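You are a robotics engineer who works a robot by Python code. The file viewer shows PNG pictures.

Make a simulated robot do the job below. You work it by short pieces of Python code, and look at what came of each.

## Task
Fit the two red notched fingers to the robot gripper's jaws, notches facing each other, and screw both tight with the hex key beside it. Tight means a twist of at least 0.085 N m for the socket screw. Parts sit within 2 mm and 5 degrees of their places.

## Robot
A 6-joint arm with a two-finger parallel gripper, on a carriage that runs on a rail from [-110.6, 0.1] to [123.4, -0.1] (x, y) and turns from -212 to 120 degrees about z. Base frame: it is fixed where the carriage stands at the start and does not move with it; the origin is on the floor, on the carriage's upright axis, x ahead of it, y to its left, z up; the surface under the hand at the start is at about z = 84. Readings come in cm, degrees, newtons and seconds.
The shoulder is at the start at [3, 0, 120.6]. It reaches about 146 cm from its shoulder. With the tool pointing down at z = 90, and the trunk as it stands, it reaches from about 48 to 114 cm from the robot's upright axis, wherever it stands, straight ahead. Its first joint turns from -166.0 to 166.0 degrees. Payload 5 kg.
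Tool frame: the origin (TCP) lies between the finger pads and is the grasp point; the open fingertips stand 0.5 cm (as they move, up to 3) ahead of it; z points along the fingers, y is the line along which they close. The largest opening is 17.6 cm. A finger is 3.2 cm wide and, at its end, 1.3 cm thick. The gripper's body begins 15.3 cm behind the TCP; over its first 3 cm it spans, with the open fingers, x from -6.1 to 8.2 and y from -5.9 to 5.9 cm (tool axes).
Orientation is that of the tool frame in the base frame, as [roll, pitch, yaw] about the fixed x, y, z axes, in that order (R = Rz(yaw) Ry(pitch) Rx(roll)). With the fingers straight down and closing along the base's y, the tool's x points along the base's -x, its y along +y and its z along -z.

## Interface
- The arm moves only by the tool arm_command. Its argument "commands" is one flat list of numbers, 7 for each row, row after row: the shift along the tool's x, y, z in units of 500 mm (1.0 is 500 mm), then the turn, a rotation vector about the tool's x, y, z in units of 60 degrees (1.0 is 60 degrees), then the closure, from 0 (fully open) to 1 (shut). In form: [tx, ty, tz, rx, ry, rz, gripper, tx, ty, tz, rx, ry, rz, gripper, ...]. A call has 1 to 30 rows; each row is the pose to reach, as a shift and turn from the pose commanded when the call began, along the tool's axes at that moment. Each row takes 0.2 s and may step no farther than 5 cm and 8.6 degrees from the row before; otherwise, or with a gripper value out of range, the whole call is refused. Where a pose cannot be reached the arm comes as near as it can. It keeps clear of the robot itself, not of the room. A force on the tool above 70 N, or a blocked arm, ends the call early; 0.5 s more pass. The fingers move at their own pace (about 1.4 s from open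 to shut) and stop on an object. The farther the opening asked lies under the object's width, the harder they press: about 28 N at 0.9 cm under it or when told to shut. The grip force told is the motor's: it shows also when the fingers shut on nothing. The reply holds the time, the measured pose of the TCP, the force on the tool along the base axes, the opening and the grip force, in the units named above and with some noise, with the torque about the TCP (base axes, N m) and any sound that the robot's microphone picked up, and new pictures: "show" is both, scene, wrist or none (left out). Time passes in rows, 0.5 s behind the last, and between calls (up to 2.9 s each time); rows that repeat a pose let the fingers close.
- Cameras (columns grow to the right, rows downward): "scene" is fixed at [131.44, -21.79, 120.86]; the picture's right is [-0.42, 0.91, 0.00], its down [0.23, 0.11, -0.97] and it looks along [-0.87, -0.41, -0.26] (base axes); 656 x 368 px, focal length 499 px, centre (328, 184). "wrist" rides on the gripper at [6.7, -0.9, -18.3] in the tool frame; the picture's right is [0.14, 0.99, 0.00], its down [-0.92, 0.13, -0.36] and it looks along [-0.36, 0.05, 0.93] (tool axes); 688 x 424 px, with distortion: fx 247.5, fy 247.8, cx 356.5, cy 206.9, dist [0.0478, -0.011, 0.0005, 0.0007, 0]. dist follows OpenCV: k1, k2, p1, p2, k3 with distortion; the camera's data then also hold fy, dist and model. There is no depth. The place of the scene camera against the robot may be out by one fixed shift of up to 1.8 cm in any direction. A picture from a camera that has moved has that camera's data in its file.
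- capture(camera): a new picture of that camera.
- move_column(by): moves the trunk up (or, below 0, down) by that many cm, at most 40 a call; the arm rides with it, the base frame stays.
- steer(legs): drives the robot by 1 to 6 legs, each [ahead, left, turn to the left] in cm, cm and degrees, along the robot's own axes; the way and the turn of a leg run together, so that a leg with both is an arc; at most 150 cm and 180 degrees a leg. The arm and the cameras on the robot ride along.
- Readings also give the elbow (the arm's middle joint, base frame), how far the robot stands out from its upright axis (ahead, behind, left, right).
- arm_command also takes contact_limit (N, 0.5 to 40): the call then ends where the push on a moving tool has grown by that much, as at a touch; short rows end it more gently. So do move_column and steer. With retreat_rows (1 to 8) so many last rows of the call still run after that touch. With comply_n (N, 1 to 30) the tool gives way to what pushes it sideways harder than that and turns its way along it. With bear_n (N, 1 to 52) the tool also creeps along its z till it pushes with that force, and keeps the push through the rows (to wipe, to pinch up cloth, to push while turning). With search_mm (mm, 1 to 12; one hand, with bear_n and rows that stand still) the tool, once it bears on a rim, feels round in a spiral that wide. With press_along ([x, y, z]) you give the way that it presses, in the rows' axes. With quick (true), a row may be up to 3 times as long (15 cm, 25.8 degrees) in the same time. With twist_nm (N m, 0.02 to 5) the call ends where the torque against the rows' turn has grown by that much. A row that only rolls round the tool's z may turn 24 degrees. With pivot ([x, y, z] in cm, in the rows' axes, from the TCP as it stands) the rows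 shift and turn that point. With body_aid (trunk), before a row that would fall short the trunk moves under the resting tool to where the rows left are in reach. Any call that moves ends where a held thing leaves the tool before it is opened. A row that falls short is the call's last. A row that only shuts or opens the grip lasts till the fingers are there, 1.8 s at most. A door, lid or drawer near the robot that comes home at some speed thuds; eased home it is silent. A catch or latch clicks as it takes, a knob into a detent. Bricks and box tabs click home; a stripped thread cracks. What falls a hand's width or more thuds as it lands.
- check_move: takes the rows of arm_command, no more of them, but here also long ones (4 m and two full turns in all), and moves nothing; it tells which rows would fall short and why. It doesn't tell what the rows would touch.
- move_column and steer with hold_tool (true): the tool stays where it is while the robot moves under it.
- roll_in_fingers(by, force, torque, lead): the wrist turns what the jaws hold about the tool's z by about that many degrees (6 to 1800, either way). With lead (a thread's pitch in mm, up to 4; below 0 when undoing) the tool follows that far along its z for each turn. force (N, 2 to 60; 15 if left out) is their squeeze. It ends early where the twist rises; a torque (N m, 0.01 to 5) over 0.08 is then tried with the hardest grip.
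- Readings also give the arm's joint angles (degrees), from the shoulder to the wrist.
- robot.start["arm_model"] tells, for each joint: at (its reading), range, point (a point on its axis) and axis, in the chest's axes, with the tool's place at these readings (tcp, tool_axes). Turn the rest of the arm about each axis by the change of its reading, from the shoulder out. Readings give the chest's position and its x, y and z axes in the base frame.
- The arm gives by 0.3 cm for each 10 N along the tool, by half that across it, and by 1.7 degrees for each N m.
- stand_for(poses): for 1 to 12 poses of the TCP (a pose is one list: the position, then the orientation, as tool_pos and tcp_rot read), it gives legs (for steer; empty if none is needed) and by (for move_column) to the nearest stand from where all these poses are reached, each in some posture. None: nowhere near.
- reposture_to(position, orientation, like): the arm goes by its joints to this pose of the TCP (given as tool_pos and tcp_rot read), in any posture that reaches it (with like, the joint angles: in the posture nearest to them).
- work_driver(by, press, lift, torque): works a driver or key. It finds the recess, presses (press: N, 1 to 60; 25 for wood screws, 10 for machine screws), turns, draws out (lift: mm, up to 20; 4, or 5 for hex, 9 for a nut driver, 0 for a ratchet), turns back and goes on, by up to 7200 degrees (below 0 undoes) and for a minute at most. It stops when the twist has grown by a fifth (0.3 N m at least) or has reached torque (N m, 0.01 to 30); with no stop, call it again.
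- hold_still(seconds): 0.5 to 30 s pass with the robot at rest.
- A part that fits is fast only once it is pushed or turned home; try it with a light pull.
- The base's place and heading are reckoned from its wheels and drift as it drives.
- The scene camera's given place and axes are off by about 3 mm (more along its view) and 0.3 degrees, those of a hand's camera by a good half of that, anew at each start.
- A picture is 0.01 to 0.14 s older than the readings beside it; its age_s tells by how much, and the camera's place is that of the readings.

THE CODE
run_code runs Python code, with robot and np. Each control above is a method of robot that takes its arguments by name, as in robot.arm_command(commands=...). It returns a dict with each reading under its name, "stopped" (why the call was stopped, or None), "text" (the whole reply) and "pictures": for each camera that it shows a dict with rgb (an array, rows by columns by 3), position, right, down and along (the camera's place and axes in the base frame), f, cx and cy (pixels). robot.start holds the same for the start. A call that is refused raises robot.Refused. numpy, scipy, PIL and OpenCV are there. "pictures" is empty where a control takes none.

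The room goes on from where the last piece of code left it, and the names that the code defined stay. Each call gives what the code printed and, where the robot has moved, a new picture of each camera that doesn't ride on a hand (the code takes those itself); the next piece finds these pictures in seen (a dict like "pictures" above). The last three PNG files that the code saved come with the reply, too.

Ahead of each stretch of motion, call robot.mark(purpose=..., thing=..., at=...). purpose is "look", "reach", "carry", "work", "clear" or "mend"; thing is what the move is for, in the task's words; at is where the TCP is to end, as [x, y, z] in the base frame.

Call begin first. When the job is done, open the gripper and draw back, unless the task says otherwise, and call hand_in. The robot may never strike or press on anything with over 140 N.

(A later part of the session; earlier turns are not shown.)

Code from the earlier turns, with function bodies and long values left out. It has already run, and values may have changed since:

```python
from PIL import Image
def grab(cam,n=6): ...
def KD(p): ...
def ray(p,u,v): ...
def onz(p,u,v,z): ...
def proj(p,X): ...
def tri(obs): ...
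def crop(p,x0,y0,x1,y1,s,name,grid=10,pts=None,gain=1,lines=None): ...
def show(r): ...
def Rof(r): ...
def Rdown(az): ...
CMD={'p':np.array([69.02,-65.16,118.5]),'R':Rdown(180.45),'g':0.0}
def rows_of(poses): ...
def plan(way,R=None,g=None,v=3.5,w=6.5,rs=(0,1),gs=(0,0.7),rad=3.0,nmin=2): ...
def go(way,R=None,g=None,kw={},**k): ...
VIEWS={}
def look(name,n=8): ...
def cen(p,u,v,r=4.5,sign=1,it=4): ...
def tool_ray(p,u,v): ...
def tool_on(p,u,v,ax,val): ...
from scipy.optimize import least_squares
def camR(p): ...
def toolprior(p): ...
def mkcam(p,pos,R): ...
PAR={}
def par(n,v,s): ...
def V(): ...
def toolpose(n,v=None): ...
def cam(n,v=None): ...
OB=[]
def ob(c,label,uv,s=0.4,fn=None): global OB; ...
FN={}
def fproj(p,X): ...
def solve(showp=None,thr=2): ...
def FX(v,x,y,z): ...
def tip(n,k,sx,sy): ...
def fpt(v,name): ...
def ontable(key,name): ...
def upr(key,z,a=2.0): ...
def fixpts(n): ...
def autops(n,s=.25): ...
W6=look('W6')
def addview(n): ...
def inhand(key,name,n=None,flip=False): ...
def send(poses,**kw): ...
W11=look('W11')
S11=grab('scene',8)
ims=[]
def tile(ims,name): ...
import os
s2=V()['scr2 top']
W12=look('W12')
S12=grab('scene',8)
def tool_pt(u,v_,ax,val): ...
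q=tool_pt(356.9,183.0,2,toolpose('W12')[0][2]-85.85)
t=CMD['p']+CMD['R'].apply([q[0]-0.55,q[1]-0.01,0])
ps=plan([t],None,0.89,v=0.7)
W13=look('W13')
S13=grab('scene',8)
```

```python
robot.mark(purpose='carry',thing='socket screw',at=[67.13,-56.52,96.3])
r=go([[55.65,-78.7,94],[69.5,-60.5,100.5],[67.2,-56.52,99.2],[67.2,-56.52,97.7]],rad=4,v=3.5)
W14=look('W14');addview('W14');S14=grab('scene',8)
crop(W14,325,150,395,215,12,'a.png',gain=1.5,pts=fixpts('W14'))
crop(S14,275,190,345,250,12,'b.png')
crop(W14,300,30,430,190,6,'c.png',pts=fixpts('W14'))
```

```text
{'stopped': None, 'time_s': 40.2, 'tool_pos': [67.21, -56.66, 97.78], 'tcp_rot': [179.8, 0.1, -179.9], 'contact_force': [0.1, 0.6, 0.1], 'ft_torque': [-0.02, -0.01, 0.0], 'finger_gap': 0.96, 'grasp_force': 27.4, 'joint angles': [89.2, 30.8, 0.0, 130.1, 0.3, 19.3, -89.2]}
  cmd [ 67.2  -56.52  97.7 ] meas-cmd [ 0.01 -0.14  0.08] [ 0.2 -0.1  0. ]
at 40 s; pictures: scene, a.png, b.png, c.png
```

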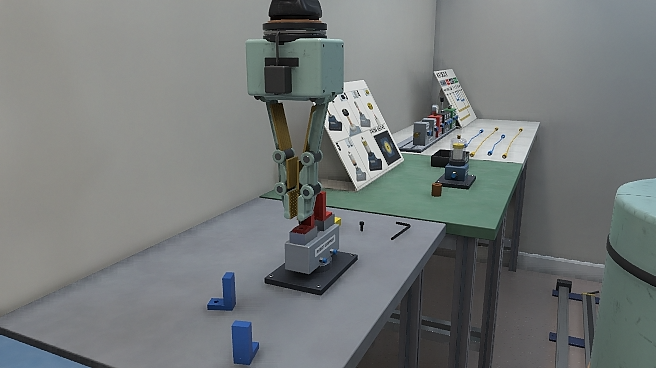

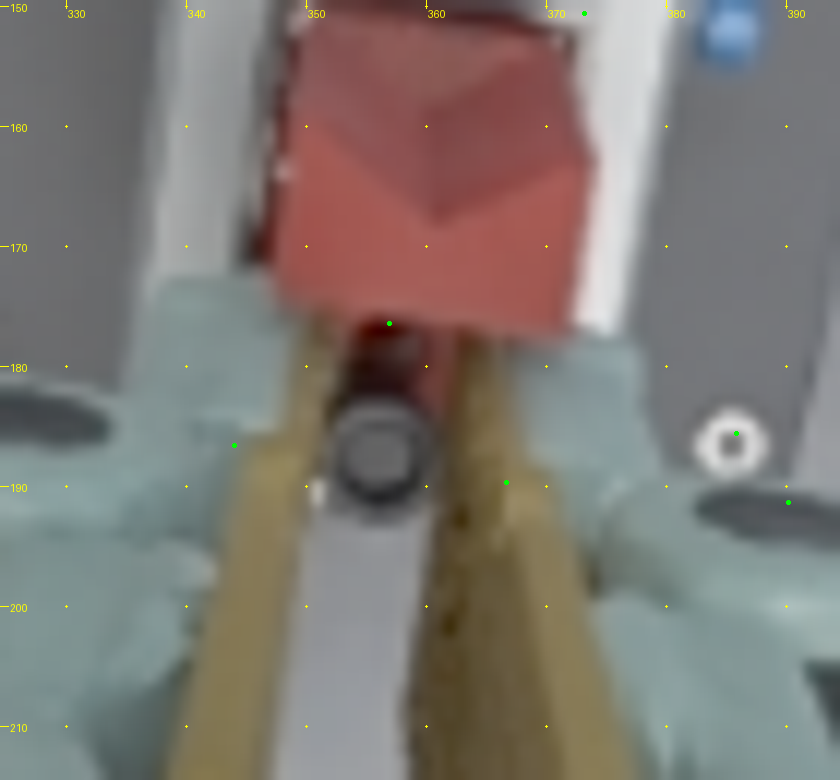

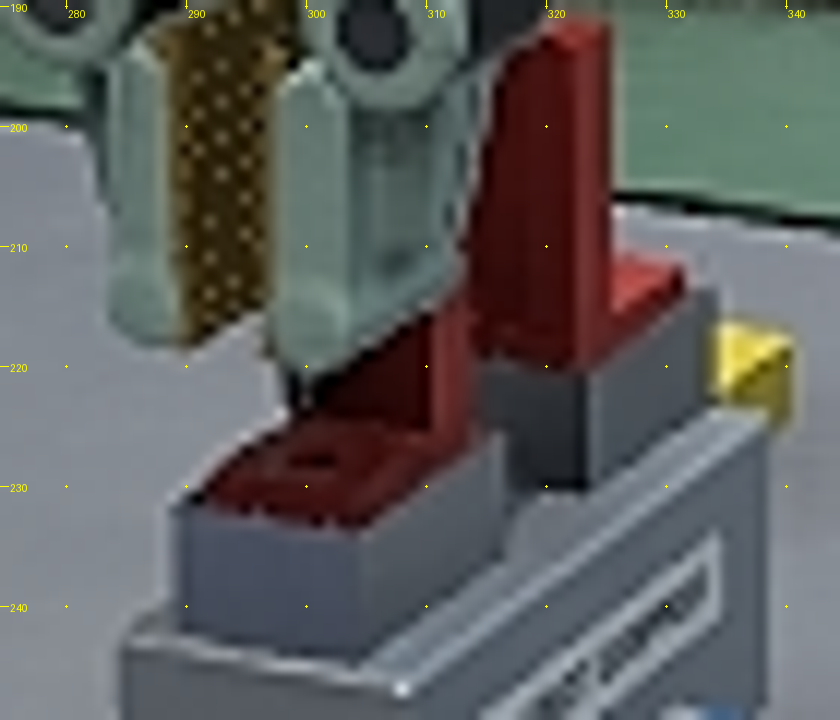

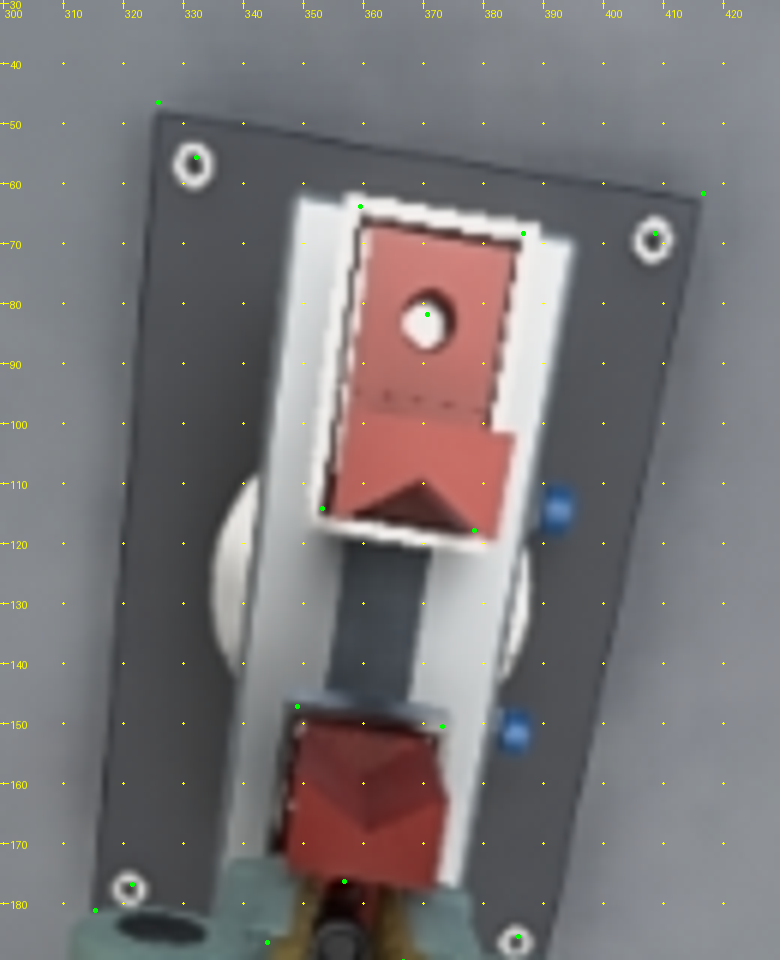

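```python
def injaw(key,name):
    f=ontable(key,name)
    return lambda v:f(v)+[0,0,v['hole'][1]-v['table'][0]]
par('pA',[66.575,-56.52,180],np.array([.2,.2,2]));par('pB',[58.18,-56.53,0],np.array([.2,.2,2]))
for k,uv,rr in[('ps_mn',(331.7,56.8),5.8),('ps_mp',(408.3,69.3),5.8),('ps_pn',(321,177.6),4),('ps_pp',(385.4,186.5),3.9)]: ob('W14',k,cen(W14,*uv,rr),.2 if rr>5 else .3);print(OB[-1][3])
ob('W14','hole_m',(370.1,83.4),.4)
for k,uv in {'notch':(361,168),'ul2':(346.8,174.6),'ur2':(372.2,177.8),'fr2':(374.2,162.7)}.items(): ob('W14','pA'+k,uv,.45,injaw('pA',k))
ob('S','pAhole',(300.4,227.7),.4,injaw('pA','hole'))
ob('W14','pBhole',(370.8,82.5),.35,injaw('pB','hole'));ob('W14','pBnotch',(369.7,109),.45,injaw('pB','notch'));ob('W14','pBul2',(385.3,101.6),.45,injaw('pB','ul2'))
ob('W10','pBhole',(365.4,116),.35,injaw('pB','hole'));ob('W10','pBnotch',(363.3,145.3),.45,injaw('pB','notch'));ob('W10','pBfl2',(375,154.8),.45,injaw('pB','fl2'));ob('W10','pBfr2',(349.8,151.7),.45,injaw('pB','fr2'))
solve(['pA','pB','fix','hole','v_W14','m_p','m_r'])
hs=tool_pt(356.2,187.7,2,2.3);print('head in tool',hs,'tip far edge',tool_pt(355.7,179.3,2,4.2))
p,R=toolpose('W14');print('tip',p+R.apply([hs[0],hs[1],4.27]),'hole',FN['hole_p'](V()),p-CMD['p'])
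```

```text
[331.74  57.04]
[408.43  69.43]
[321.07 177.91]
[385.4  186.58]
m_p [ 0.086 -0.007 -0.062] +- [0.033 0.031 0.064]
m_r [-0.056 -0.133 -0.063] +- [0.062 0.068 0.085]
fix [ 62.385 -56.533   0.085] +- [0.03  0.027 0.092]
hole [ 4.196 92.079] +- [0.014 0.072]
v_W14 [-0.09   0.014 -0.02   0.037  0.053 -0.013] +- [0.027 0.028 0.045 0.095 0.094 0.087]
pA [ 66.581 -56.542 179.905] +- [0.042 0.042 0.871]
pB [ 58.198 -56.543   0.479] +- [0.036 0.036 0.583]
  res S Bul2 [-1.112  0.056]
chi2 151.05964012576106 n 430
head in tool [0.549 0.008 2.3  ] tip far edge [ 0.779 -0.072  4.2  ]
tip [ 66.619 -56.57   93.459] hole [ 66.581 -56.526  92.079] [-0.036 -0.079  0.03 ]
at 40 s; pictures: none, as the robot has not moved
```

```python
robot.mark(purpose='carry',thing='socket screw',at=[67.15,-56.46,96.2])
r=go([[67.15,-56.46,97.4],[67.15,-56.46,96.0]],v=0.28,rad=.1,kw=dict(contact_limit=4))
W15=look('W15');S15=grab('scene',8)
crop(W15,325,150,395,215,12,'a.png',gain=1.5,pts=fixpts('W15'))
crop(S15,275,190,345,250,12,'b.png')
```

```text
{'stopped': "stopped in row 9: the force on the tool changed by as much as was asked; the commanded pose now lies on the row's line, as far along as the tool got", 'time_s': 42.4, 'tool_pos': [67.07, -56.56, 96.18], 'tcp_rot': [180.0, 0.2, -179.9], 'contact_force': [1.7, -2.8, 0.0], 'ft_torque': [-0.08, -0.05, 0.06], 'finger_gap': 0.96, 'grasp_force': 27.6, 'joint angles': [89.3, 32.2, 0.0, 130.7, 0.6, 17.1, -89.6]}
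  cmd [ 67.15 -56.46  96.18] meas-cmd [-0.08 -0.1   0.  ] [ 0.  -0.2  0. ]
time_s: 42.4
tool_pos: [67.07, -56.56, 96.18]
tcp_rot: [180.0, 0.2, -179.9]
contact_force: [1.7, -2.8, 0.0]
ft_torque: [-0.08, -0.05, 0.06]
finger_gap: 0.96
grasp_force: 27.6
joint angles: [89.3, 32.2, 0.0, 130.7, 0.6, 17.1, -89.6]
elbow: [66.49, -38.31, 172.88]
joints allow a turn about the tool's z of: [260.0, -80.0]
trunk travel left (down, up): [-17.3, 17.7]
robot x, y, heading: [62.73, -0.37, 0.5]
stands out: [83.6, 196.6, 33.0, 62.5]
chest position: [62.8, 0.03, 120.52]
chest axes: [[1.0, 0.0074, 0.0], [-0.0074, 1.0, 0.0001], [0.0, -0.0001, 1.0]]
stopped in row 9: the force on the tool changed by as much as was asked; the commanded pose now lies on the row's line, as far along as the tool got
at 42 s; pictures: scene, a.png, b.png
```

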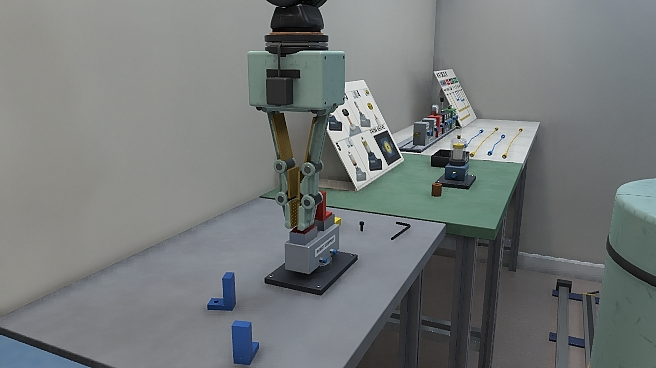

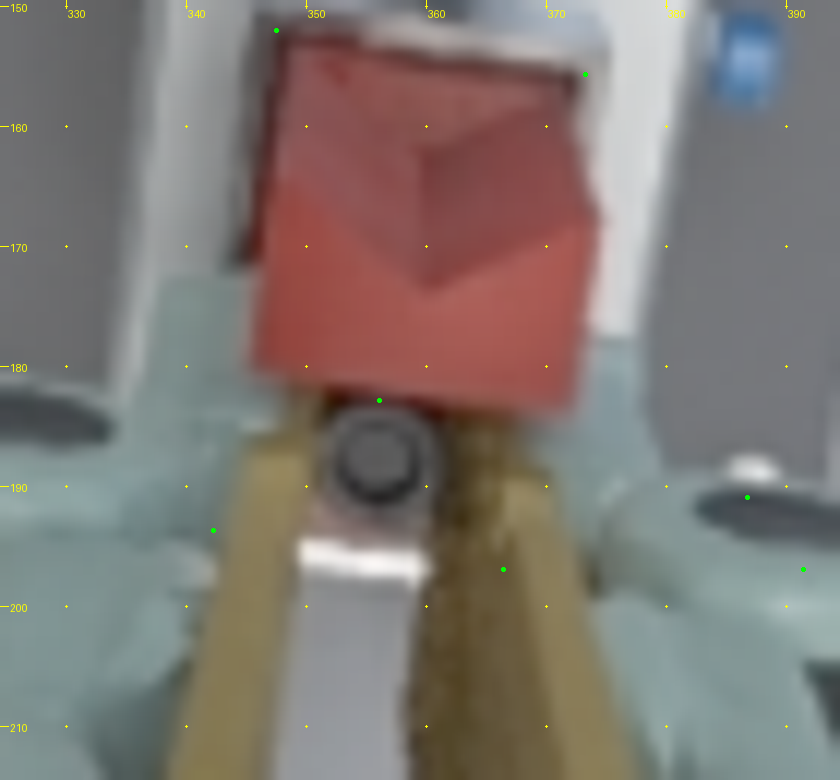

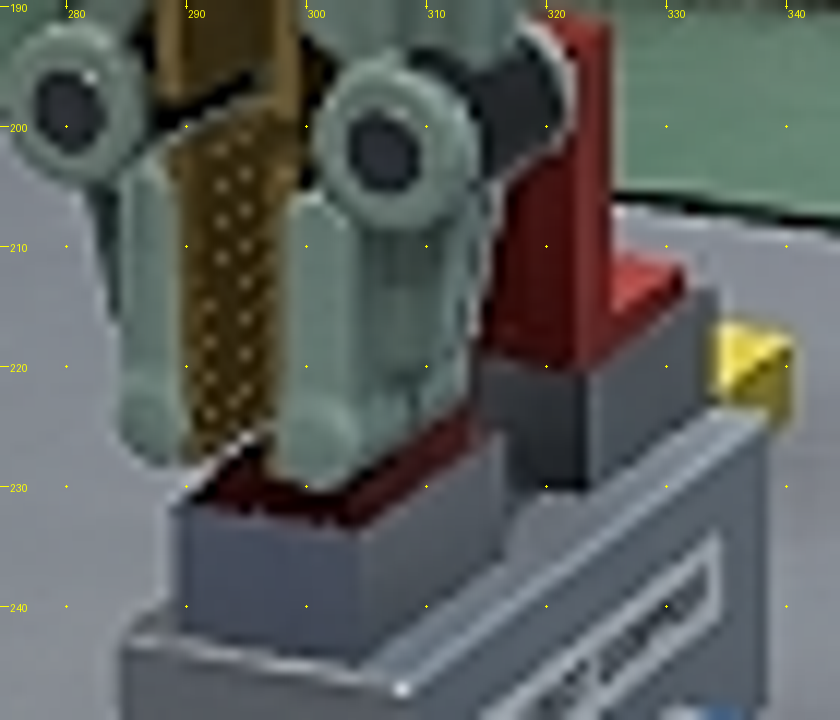

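```python
robot.mark(purpose='clear',thing='socket screw',at=[67.3,-56.5,102])
r=send([(CMD['p']+[0.03,-0.04,0],CMD['R'],0.85)])
s1=V()['scr1 top'];print(s1)
robot.mark(purpose='reach',thing='second socket screw',at=[s1[0]-.55,s1[1],88.2])
r=go([[67.4,-56.5,103],[s1[0]-.55,s1[1],101],[s1[0]-.55,s1[1],90]],rad=3,v=4)
W16=look('W16');addview('W16');S16=grab('scene',8)
crop(W16,325,150,395,215,12,'a.png',pts=fproj(cam('W16'),[s1,[s1[0],s1[1],83.9]]),gain=1.5)
crop(W16,0,0,688,424,2,'b.png',grid=50)
crop(S16,275,180,355,260,12,'c.png')
```

```text
{'stopped': None, 'time_s': 43.2, 'tool_pos': [67.05, -56.45, 96.24], 'tcp_rot': [180.0, 0.2, -180.0], 'contact_force': [0.3, 0.1, 0.5], 'ft_torque': [0.03, 0.04, -0.02], 'finger_gap': 2.67, 'grasp_force': 0.1, 'joint angles': [89.3, 32.2, 0.0, 130.7, 0.6, 17.2, -89.5]}
  cmd [ 67.18 -56.5   96.18] meas-cmd [-0.13  0.05  0.06] [ 0.  -0.2 -0.1]
[ 41.02  -56.23   85.819]
{'stopped': None, 'time_s': 46.6, 'tool_pos': [40.32, -56.27, 90.07], 'tcp_rot': [179.8, 0.0, -179.8], 'contact_force': [0.3, -0.1, 0.2], 'ft_torque': [0.01, 0.0, 0.02], 'finger_gap': 2.67, 'grasp_force': 0.0, 'joint angles': [114.8, 39.9, 0.0, 124.8, -0.1, 15.4, -114.4]}
  cmd [ 40.47 -56.23  90.  ] meas-cmd [-0.15 -0.04  0.07] [0.2   0.001 0.1  ]
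at 47 s; pictures: scene, a.png, b.png, c.png
```

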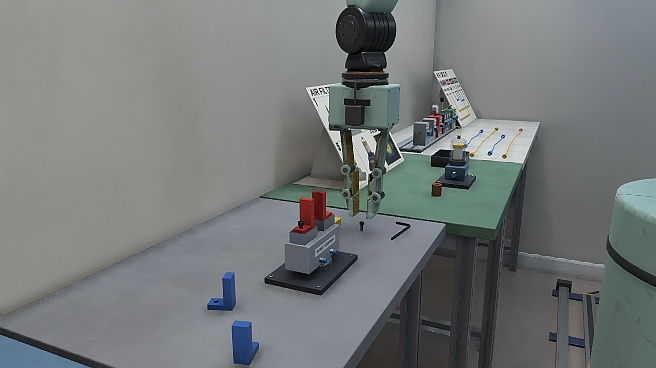

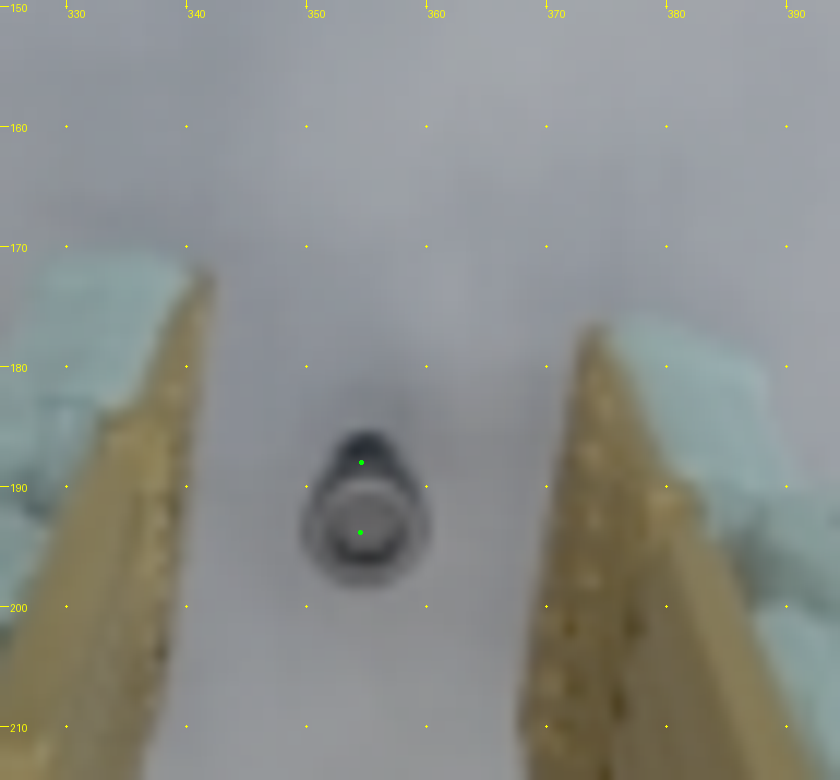

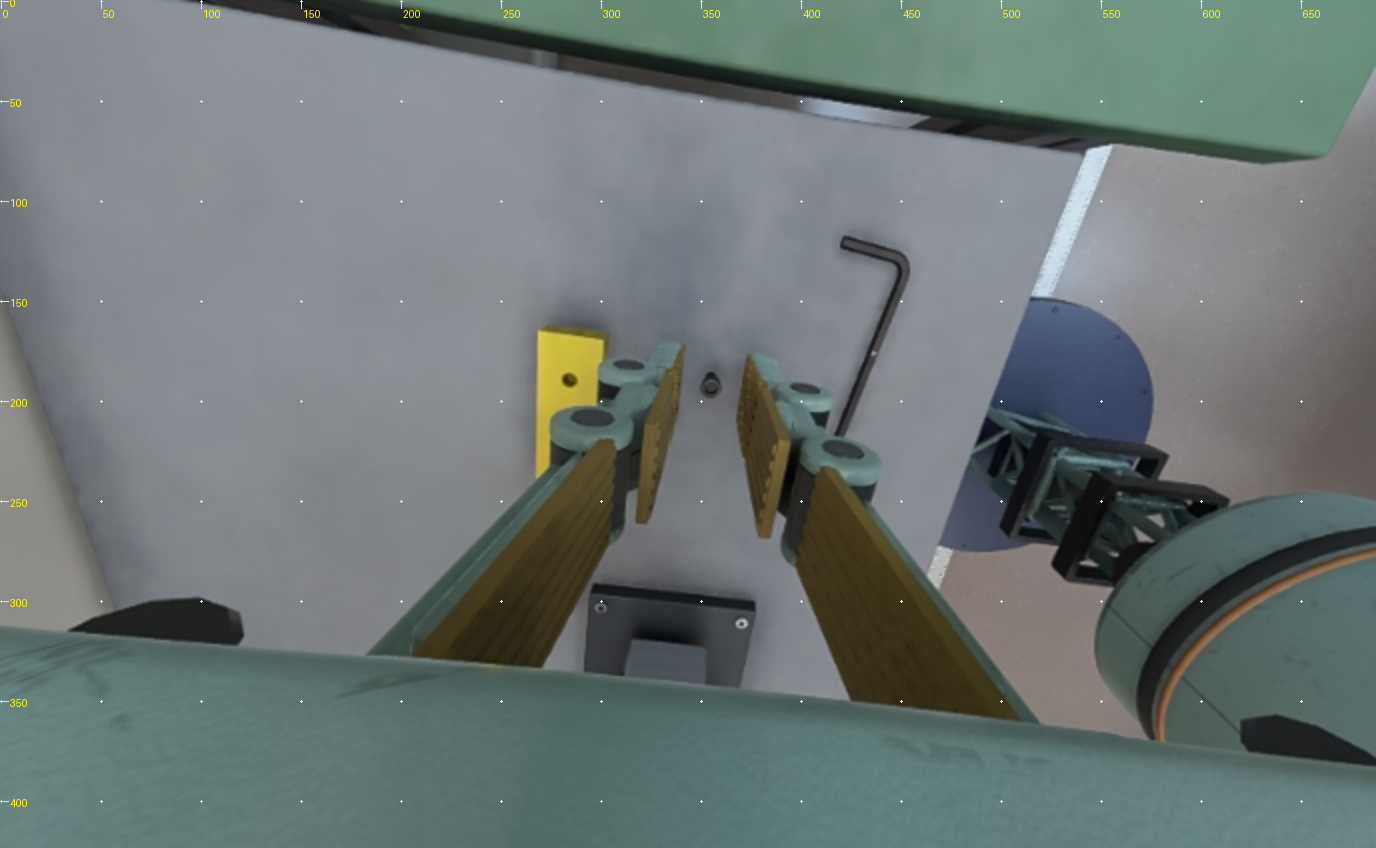

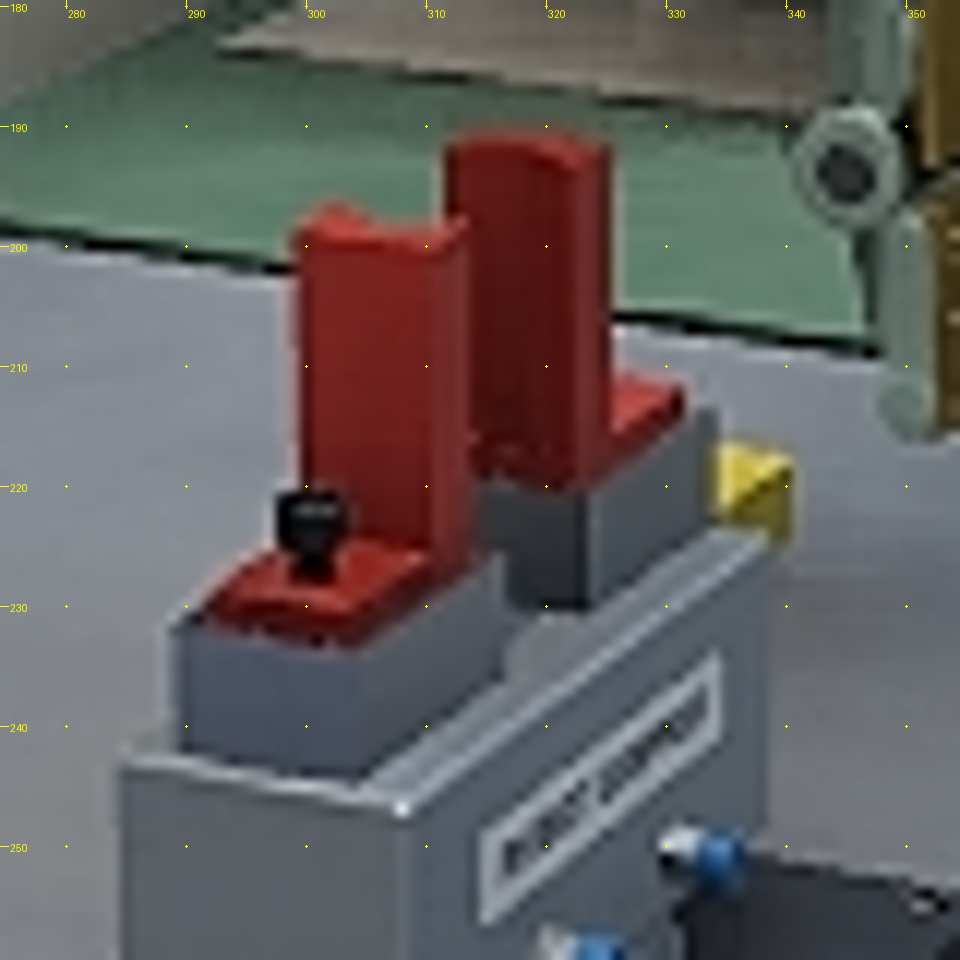

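```python
q=tool_pt(354.9,193.4,2,toolpose('W16')[0][2]-85.85);print(q,toolpose('W16')[0])
t=CMD['p']+CMD['R'].apply([q[0]+0.58,q[1]-0.01,0]);t[2]=88.15
robot.mark(purpose='reach',thing='second socket screw',at=list(t))
ps=plan([t],None,0.89,v=0.7)
r=send(ps+[(t,CMD['R'],0.92),(t,CMD['R'],1.0)])
W17=look('W17');addview('W17')
if 0.9<r['finger_gap']<1.05:
    robot.mark(purpose='carry',thing='second socket screw',at=[57.6,-56.52,96.2])
    r=go([[t[0],t[1],97],[54,-56.5,100],[57.5,-56.5,99],[57.55,-56.5,97.7]],rad=4,v=3.2)
    W18=look('W18');addview('W18');S18=grab('scene',8)
    crop(W18,310,135,400,250,9,'a.png',gain=1.3,pts=fixpts('W18'))
    crop(S18,285,180,355,240,12,'b.png')
crop(W17,325,150,395,215,12,'c.png',gain=1.5)
```

```text
[-0.595  0.043  4.168] [ 40.362 -56.261  90.018]
{'stopped': None, 'time_s': 48.7, 'tool_pos': [40.44, -56.13, 88.07], 'tcp_rot': [179.8, 0.0, -179.8], 'contact_force': [0.2, -0.2, -0.3], 'ft_torque': [0.02, -0.02, 0.01], 'finger_gap': 0.96, 'grasp_force': 27.3, 'joint angles': [114.8, 41.6, 0.0, 125.0, -0.2, 13.4, -114.4]}
  cmd [ 40.485 -56.198  88.15 ] meas-cmd [-0.045  0.068 -0.08 ] [0.2   0.001 0.1  ]
{'stopped': None, 'time_s': 51.3, 'tool_pos': [57.26, -56.6, 97.81], 'tcp_rot': [179.8, 0.1, -179.9], 'contact_force': [-1.1, 0.0, 0.2], 'ft_torque': [0.02, -0.05, -0.02], 'finger_gap': 0.96, 'grasp_force': 27.6, 'joint angles': [99.1, 31.0, 0.0, 129.4, 0.1, 19.7, -98.9]}
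  cmd [ 57.55 -56.5   97.7 ] meas-cmd [-0.29 -0.1   0.11] [ 0.2 -0.1  0. ]
at 51 s; pictures: scene, a.png, b.png, c.png
```

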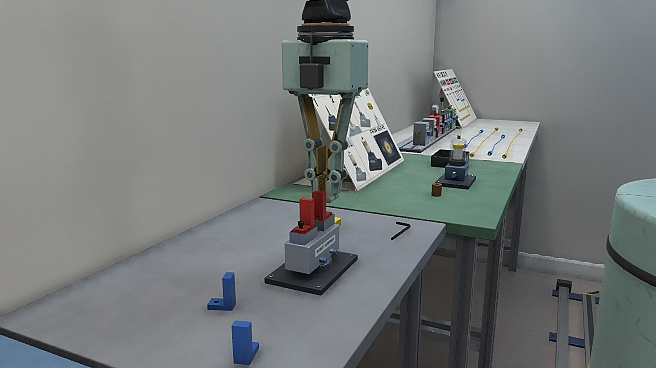

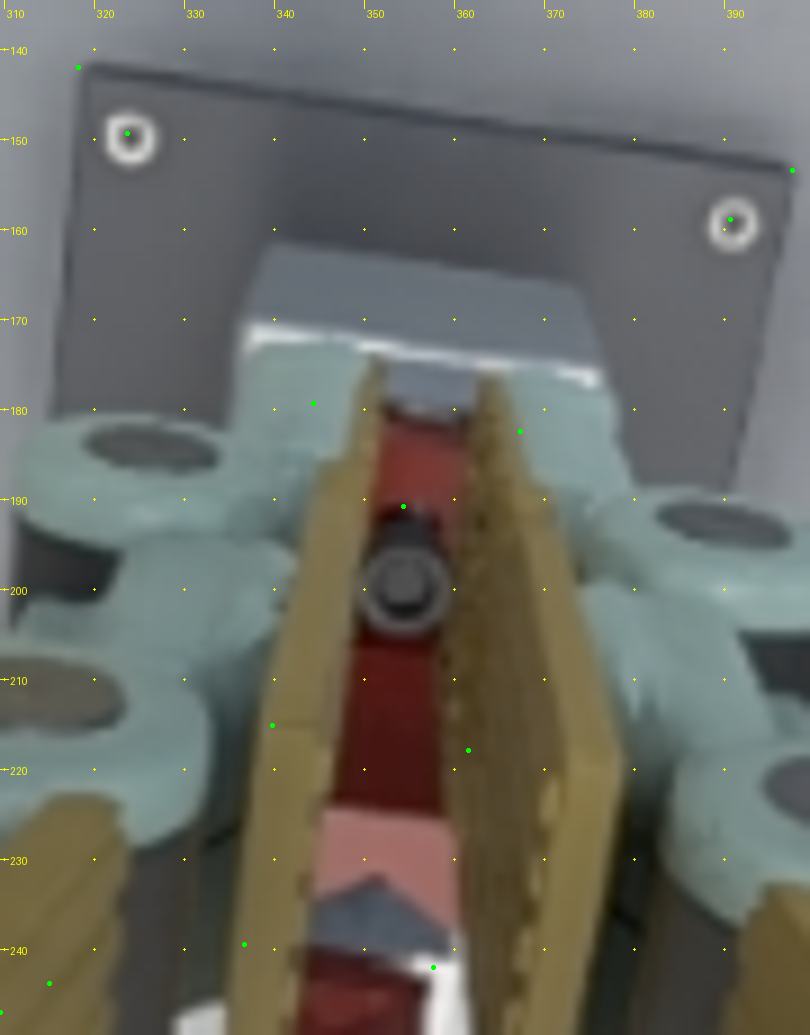

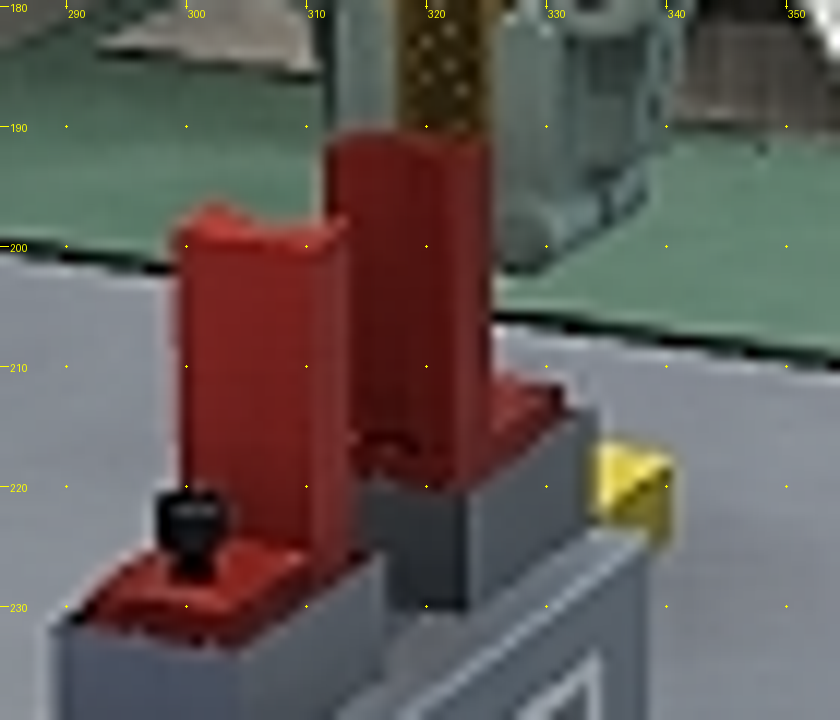

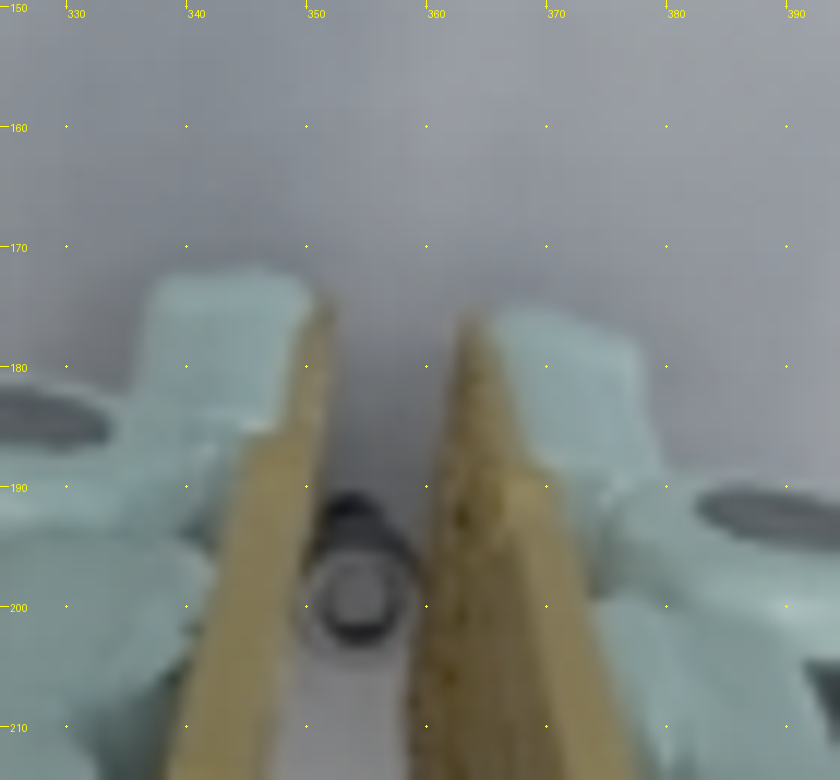

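```python
ob('W18','ps_mn',cen(W18,324,150,4.8),.2);ob('W18','ps_mp',cen(W18,391,159.4,4.8),.2)
ob('W18','pBnotch',(351.3,231.6),.45,injaw('pB','notch'))
ob('W16','ps_mp',cen(W16,370.6,311.3,4.4),.3);ob('W16','scr1 top',(354.9,193.4),.3);ob('W17','scr1 top',(354.4,199.7),.5)
ob('W17','ps_mp',cen(W17,*fproj(cam('W17'),FN['ps_mp'](V()))[0],4.4),.3);print(OB[-1][3],fproj(cam('W17'),FN['ps_mp'](V())))
solve(['pB','fix','hole','v_W18','v_W16','v_W17','scr1 top','table'])
hs=tool_pt(354.5,199.7,2,2.23);print('head in tool',hs,'tip far edge',tool_pt(353.9,190.7,2,4.13))
p,R=toolpose('W18');print('tip',p+R.apply([hs[0],hs[1],4.2]),'hole',FN['hole_m'](V()),p-CMD['p'])
```

```text
[370.3  323.84] [[369.464 324.123]]
fix [ 62.39  -56.513   0.015] +- [0.028 0.024 0.076]
hole [ 4.196 92.077] +- [0.014 0.069]
table [83.886] +- [0.073]
scr1 top [ 40.965 -56.201  85.808] +- [0.06  0.044 0.131]
pB [ 58.203 -56.521   0.398] +- [0.033 0.032 0.574]
v_W16 [ 0.001 -0.01  -0.018 -0.016  0.03  -0.095] +- [0.046 0.039 0.052 0.128 0.119 0.113]
v_W17 [ 0.018 -0.054  0.021 -0.001 -0.035  0.013] +- [0.046 0.039 0.051 0.129 0.119 0.113]
v_W18 [-0.049 -0.019 -0.018 -0.017  0.058 -0.011] +- [0.033 0.03  0.052 0.107 0.113 0.114]
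  res S Bul2 [-1.114  0.062]
chi2 157.41481362963813 n 444
head in tool [-0.544  0.009  2.23 ] tip far edge [-0.331 -0.091  4.13 ]
tip [ 57.848 -56.562  93.567] hole [ 58.195 -56.514  92.077] [-0.248 -0.081  0.067]
at 51 s; pictures: none, as the robot has not moved
```

```python
robot.mark(purpose='carry',thing='second socket screw',at=[57.65,-56.52,96.1])
r=go([[57.88,-56.47,97.35],[57.88,-56.47,95.85]],v=0.28,rad=.15,kw=dict(contact_limit=4))
W19=look('W19');S19=grab('scene',8)
crop(W19,310,135,400,250,9,'a.png',gain=1.3,pts=fixpts('W19'))
crop(S19,285,180,355,240,12,'b.png')
crop(W17,400,105,480,235,8,'c.png',gain=1.5)
```

```text
{'stopped': "stopped in row 6: the force on the tool changed by as much as was asked; the commanded pose now lies on the row's line, as far along as the tool got", 'time_s': 53.0, 'tool_pos': [57.84, -56.36, 97.13], 'tcp_rot': [179.7, 0.0, -179.8], 'contact_force': [0.8, 0.0, 0.0], 'ft_torque': [0.04, -0.03, 0.02], 'finger_gap': 0.96, 'grasp_force': 27.0, 'joint angles': [98.6, 31.6, 0.0, 129.8, -0.1, 18.7, -98.3]}
  cmd [ 57.88 -56.47  97.13] meas-cmd [-0.04  0.11  0.  ] [0.3   0.001 0.1  ]
time_s: 53.0
tool_pos: [57.84, -56.36, 97.13]
tcp_rot: [179.7, 0.0, -179.8]
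contact_force: [0.8, 0.0, 0.0]
ft_torque: [0.04, -0.03, 0.02]
finger_gap: 0.96
grasp_force: 27.0
joint angles: [98.6, 31.6, 0.0, 129.8, -0.1, 18.7, -98.3]
elbow: [60.46, -37.56, 173.65]
joints allow a turn about the tool's z of: [270.0, -70.0]
trunk travel left (down, up): [-17.3, 17.7]
robot x, y, heading: [62.73, -0.37, 0.5]
stands out: [83.6, 196.6, 33.0, 62.5]
chest position: [62.79, 0.04, 120.52]
chest axes: [[1.0, 0.0074, 0.0], [-0.0074, 1.0, 0.0], [0.0, 0.0, 1.0]]
stopped in row 6: the force on the tool changed by as much as was asked; the commanded pose now lies on the row's line, as far along as the tool got
at 53 s; pictures: scene, a.png, b.png, c.png
```

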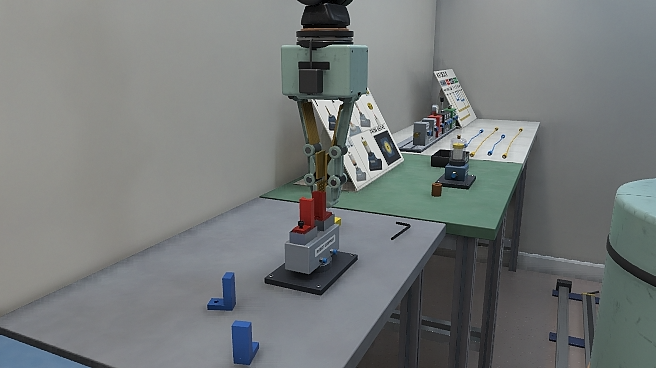

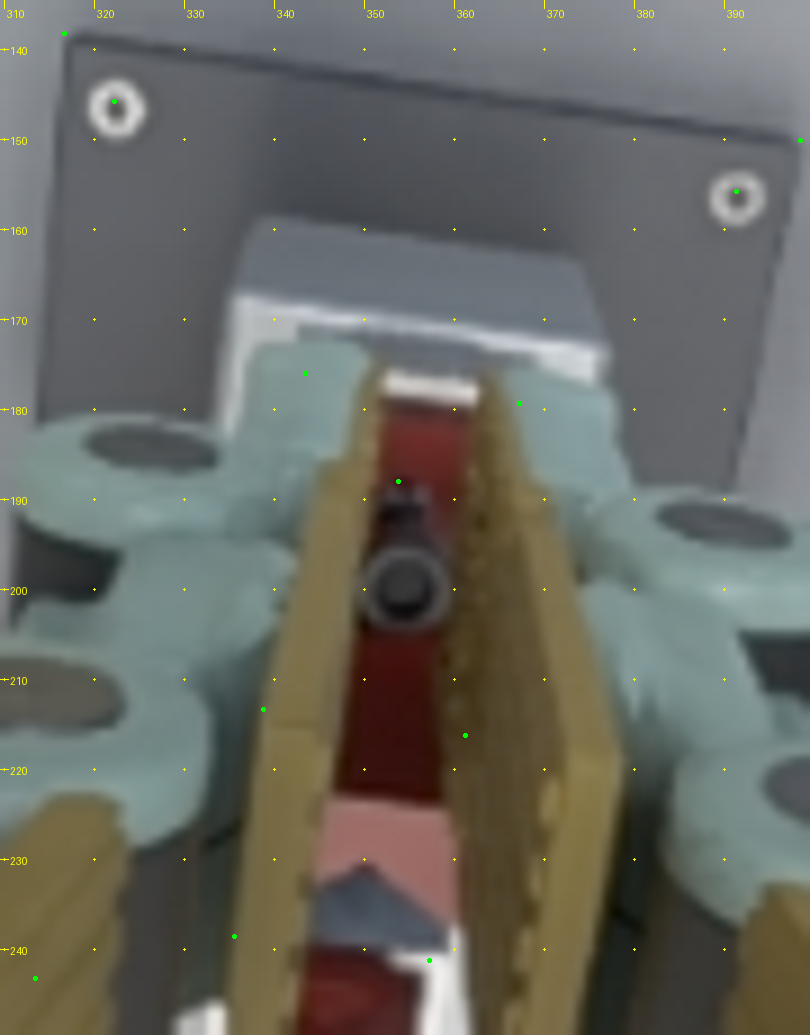

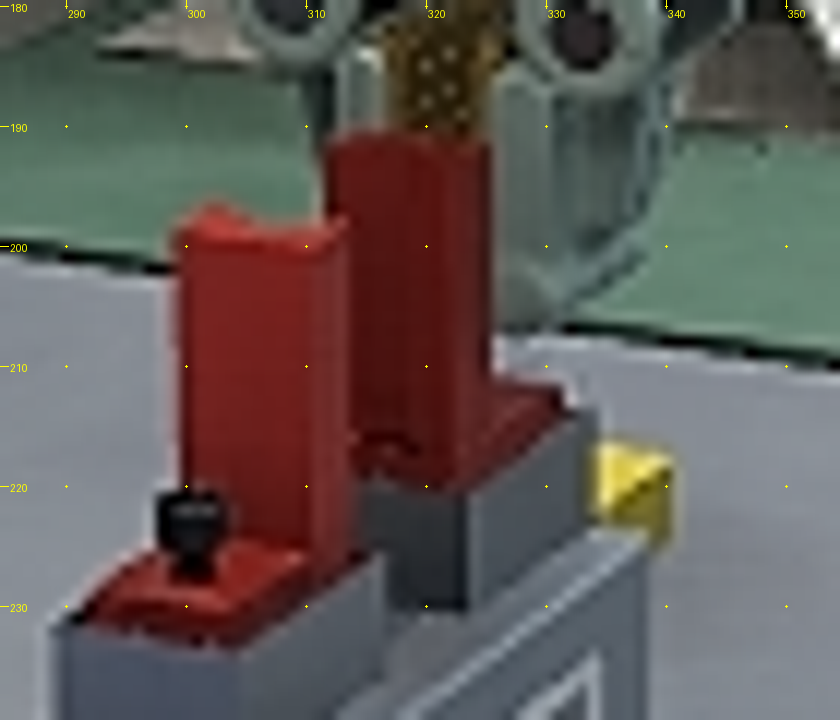

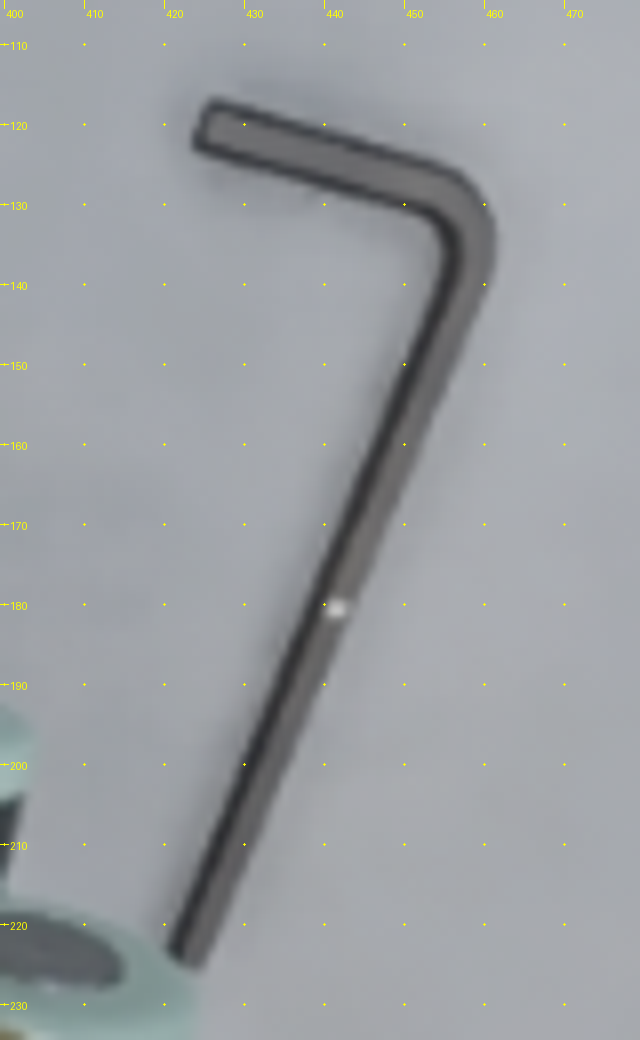

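```python
def quick(n,obs):
    # pose of one view only, all else held
    addview(n);v=V();sg=PAR['v_'+n][2]
    X=np.array([o[0] for o in obs]);U=np.array([o[1] for o in obs]);s=np.array([[o[2]] for o in obs])
    def f(d):
        v['v_'+n]=d;return np.r_[((fproj(cam(n,v),X)-U)/s).ravel(),d/sg]
    z=least_squares(f,np.zeros(6));PAR['v_'+n][0]=z.x;print('view',n,z.x,'res',z.fun[:-6]*np.repeat(s,2))
    return toolpose(n)
v=V()
p,R=quick('W19',[(FN['ps_mn'](v),cen(W19,322.5,146.6,4.9),.2),(FN['ps_mp'](v),cen(W19,391.4,156.6,4.9),.2),(injaw('pB','notch')(v),(350.1,230.4),.4)])
print('tip',p+R.apply([hs[0],hs[1],4.2]),'hole',FN['hole_m'](V()),p-CMD['p'])
```

```text
view W19 [-0.071 -0.019 -0.017 -0.031  0.046  0.007] res [-0.031 -0.032 -0.    -0.031  0.051 -0.098]
tip [ 58.342 -56.417  92.814] hole [ 58.195 -56.514  92.077] [-0.083  0.032 -0.116]
at 53 s; pictures: none, as the robot has not moved
```

```python
robot.mark(purpose='mend',thing='second socket screw',at=[57.63,-56.52,97.2])
p0=CMD['p'].copy()
r=send([(p0+[-.08,-.04,.15],CMD['R'],1),(p0+[-.17,-.08,.15],CMD['R'],1)])
def fixm(n):
    p=VIEWS[n];v=V();o=[]
    for k in('ps_mn','ps_mp'):
        o.append((FN[k](v),cen(p,*fproj(cam(n),FN[k](v))[0],4.9,it=8),.2))
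    return quick(n,o)
W20=look('W20');p,R=fixm('W20')
print('tip',p+R.apply([hs[0],hs[1],4.2]),'hole',FN['hole_m'](V()),p-CMD['p'])
crop(W20,310,135,400,250,9,'a.png',gain=1.3,pts=fixpts('W20'))
```

```text
{'stopped': None, 'time_s': 53.7, 'tool_pos': [57.58, -56.51, 97.25], 'tcp_rot': [179.8, 0.0, -179.9], 'contact_force': [-0.3, 0.0, -0.3], 'ft_torque': [0.01, -0.03, 0.0], 'finger_gap': 0.96, 'grasp_force': 27.4, 'joint angles': [98.8, 31.5, 0.0, 129.7, 0.1, 18.9, -98.5]}
  cmd [ 57.71 -56.55  97.28] meas-cmd [-0.13  0.04 -0.03] [0.2 0.  0. ]
view W20 [-0.013  0.007 -0.013  0.004  0.011  0.012] res [ 0.056  0.021 -0.046 -0.042]
tip [ 58.208 -56.521  92.987] hole [ 58.195 -56.514  92.077] [-0.049  0.006 -0.093]
at 54 s; pictures: scene, a.png
```

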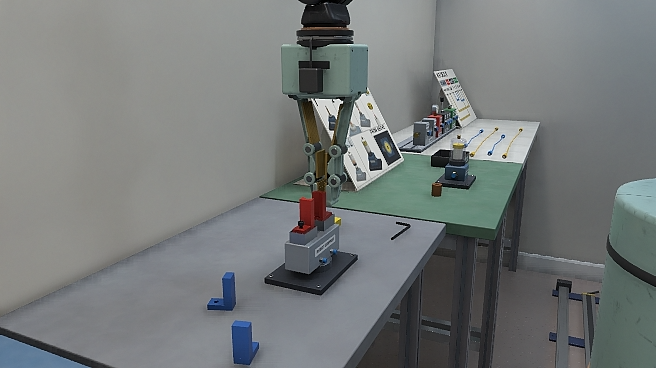

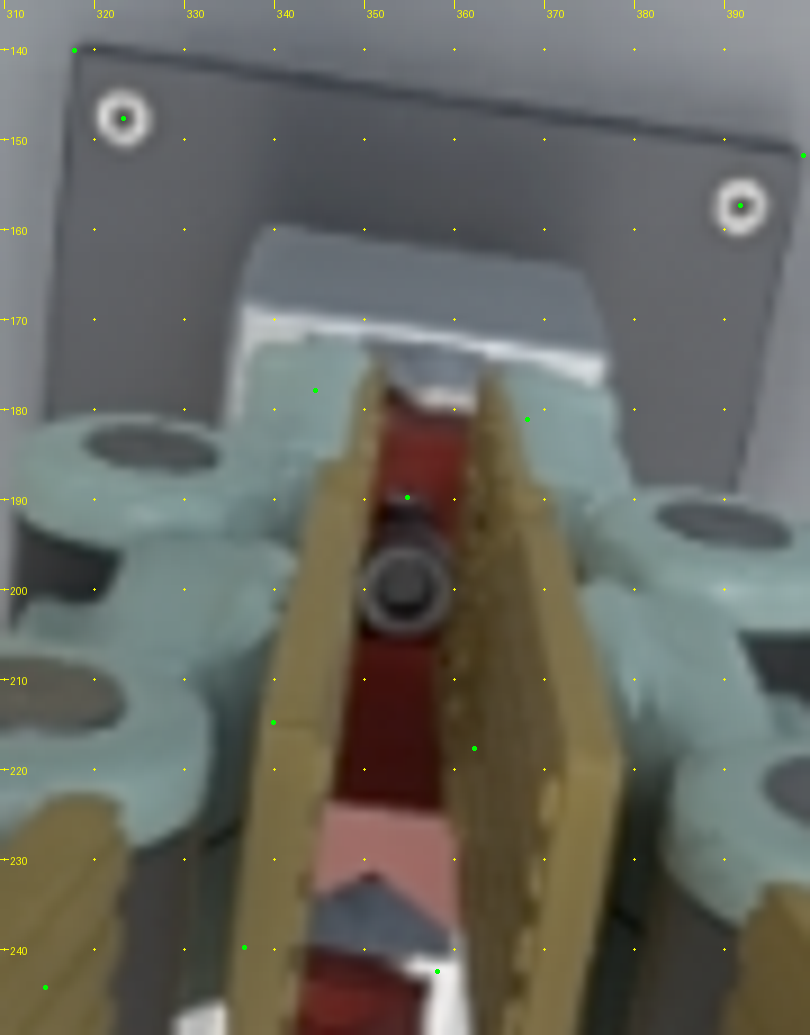

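```python
robot.mark(purpose='carry',thing='second socket screw',at=[57.65,-56.52,96.1])
r=go([[57.69,-56.54,95.9]],v=0.28,kw=dict(contact_limit=4))
W21=look('W21');p,R=fixm('W21');S21=grab('scene',8)
print('tip',p+R.apply([hs[0],hs[1],4.2]),'hole',FN['hole_m'](V()),p-CMD['p'])
crop(W21,310,135,400,250,9,'a.png',gain=1.3,pts=fixpts('W21'))
crop(W20,280,0,480,100,6,'b.png')
```

```text
{'stopped': "stopped in row 7: the force on the tool changed by as much as was asked; the commanded pose now lies on the row's line, as far along as the tool got", 'time_s': 55.5, 'tool_pos': [57.52, -56.45, 96.19], 'tcp_rot': [179.8, 0.1, -179.9], 'contact_force': [1.5, -0.1, 0.2], 'ft_torque': [0.02, -0.03, -0.04], 'finger_gap': 0.96, 'grasp_force': 27.5, 'joint angles': [98.8, 32.5, 0.0, 129.9, 0.1, 17.8, -98.7]}
  cmd [ 57.694 -56.542  96.187] meas-cmd [-0.174  0.092  0.003] [ 0.2 -0.1  0. ]
time_s: 55.5
tool_pos: [57.52, -56.45, 96.19]
tcp_rot: [179.8, 0.1, -179.9]
contact_force: [1.5, -0.1, 0.2]
ft_torque: [0.02, -0.03, -0.04]
finger_gap: 0.96
grasp_force: 27.5
joint angles: [98.8, 32.5, 0.0, 129.9, 0.1, 17.8, -98.7]
elbow: [60.34, -38.35, 172.73]
joints allow a turn about the tool's z of: [270.0, -70.0]
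trunk travel left (down, up): [-17.3, 17.7]
robot x, y, heading: [62.73, -0.37, 0.5]
stands out: [83.6, 196.6, 33.0, 62.5]
chest position: [62.79, 0.04, 120.51]
chest axes: [[1.0, 0.0074, 0.0], [-0.0074, 1.0, 0.0], [0.0, 0.0, 1.0]]
stopped in row 7: the force on the tool changed by as much as was asked; the commanded pose now lies on the row's line, as far along as the tool got
view W21 [ 0.018 -0.015 -0.022 -0.02  -0.019  0.027] res [ 0.091  0.064 -0.116 -0.058]
tip [ 58.16  -56.49   91.899] hole [ 58.195 -56.514  92.077] [-0.082  0.035 -0.088]
at 56 s; pictures: scene, a.png, b.png
```

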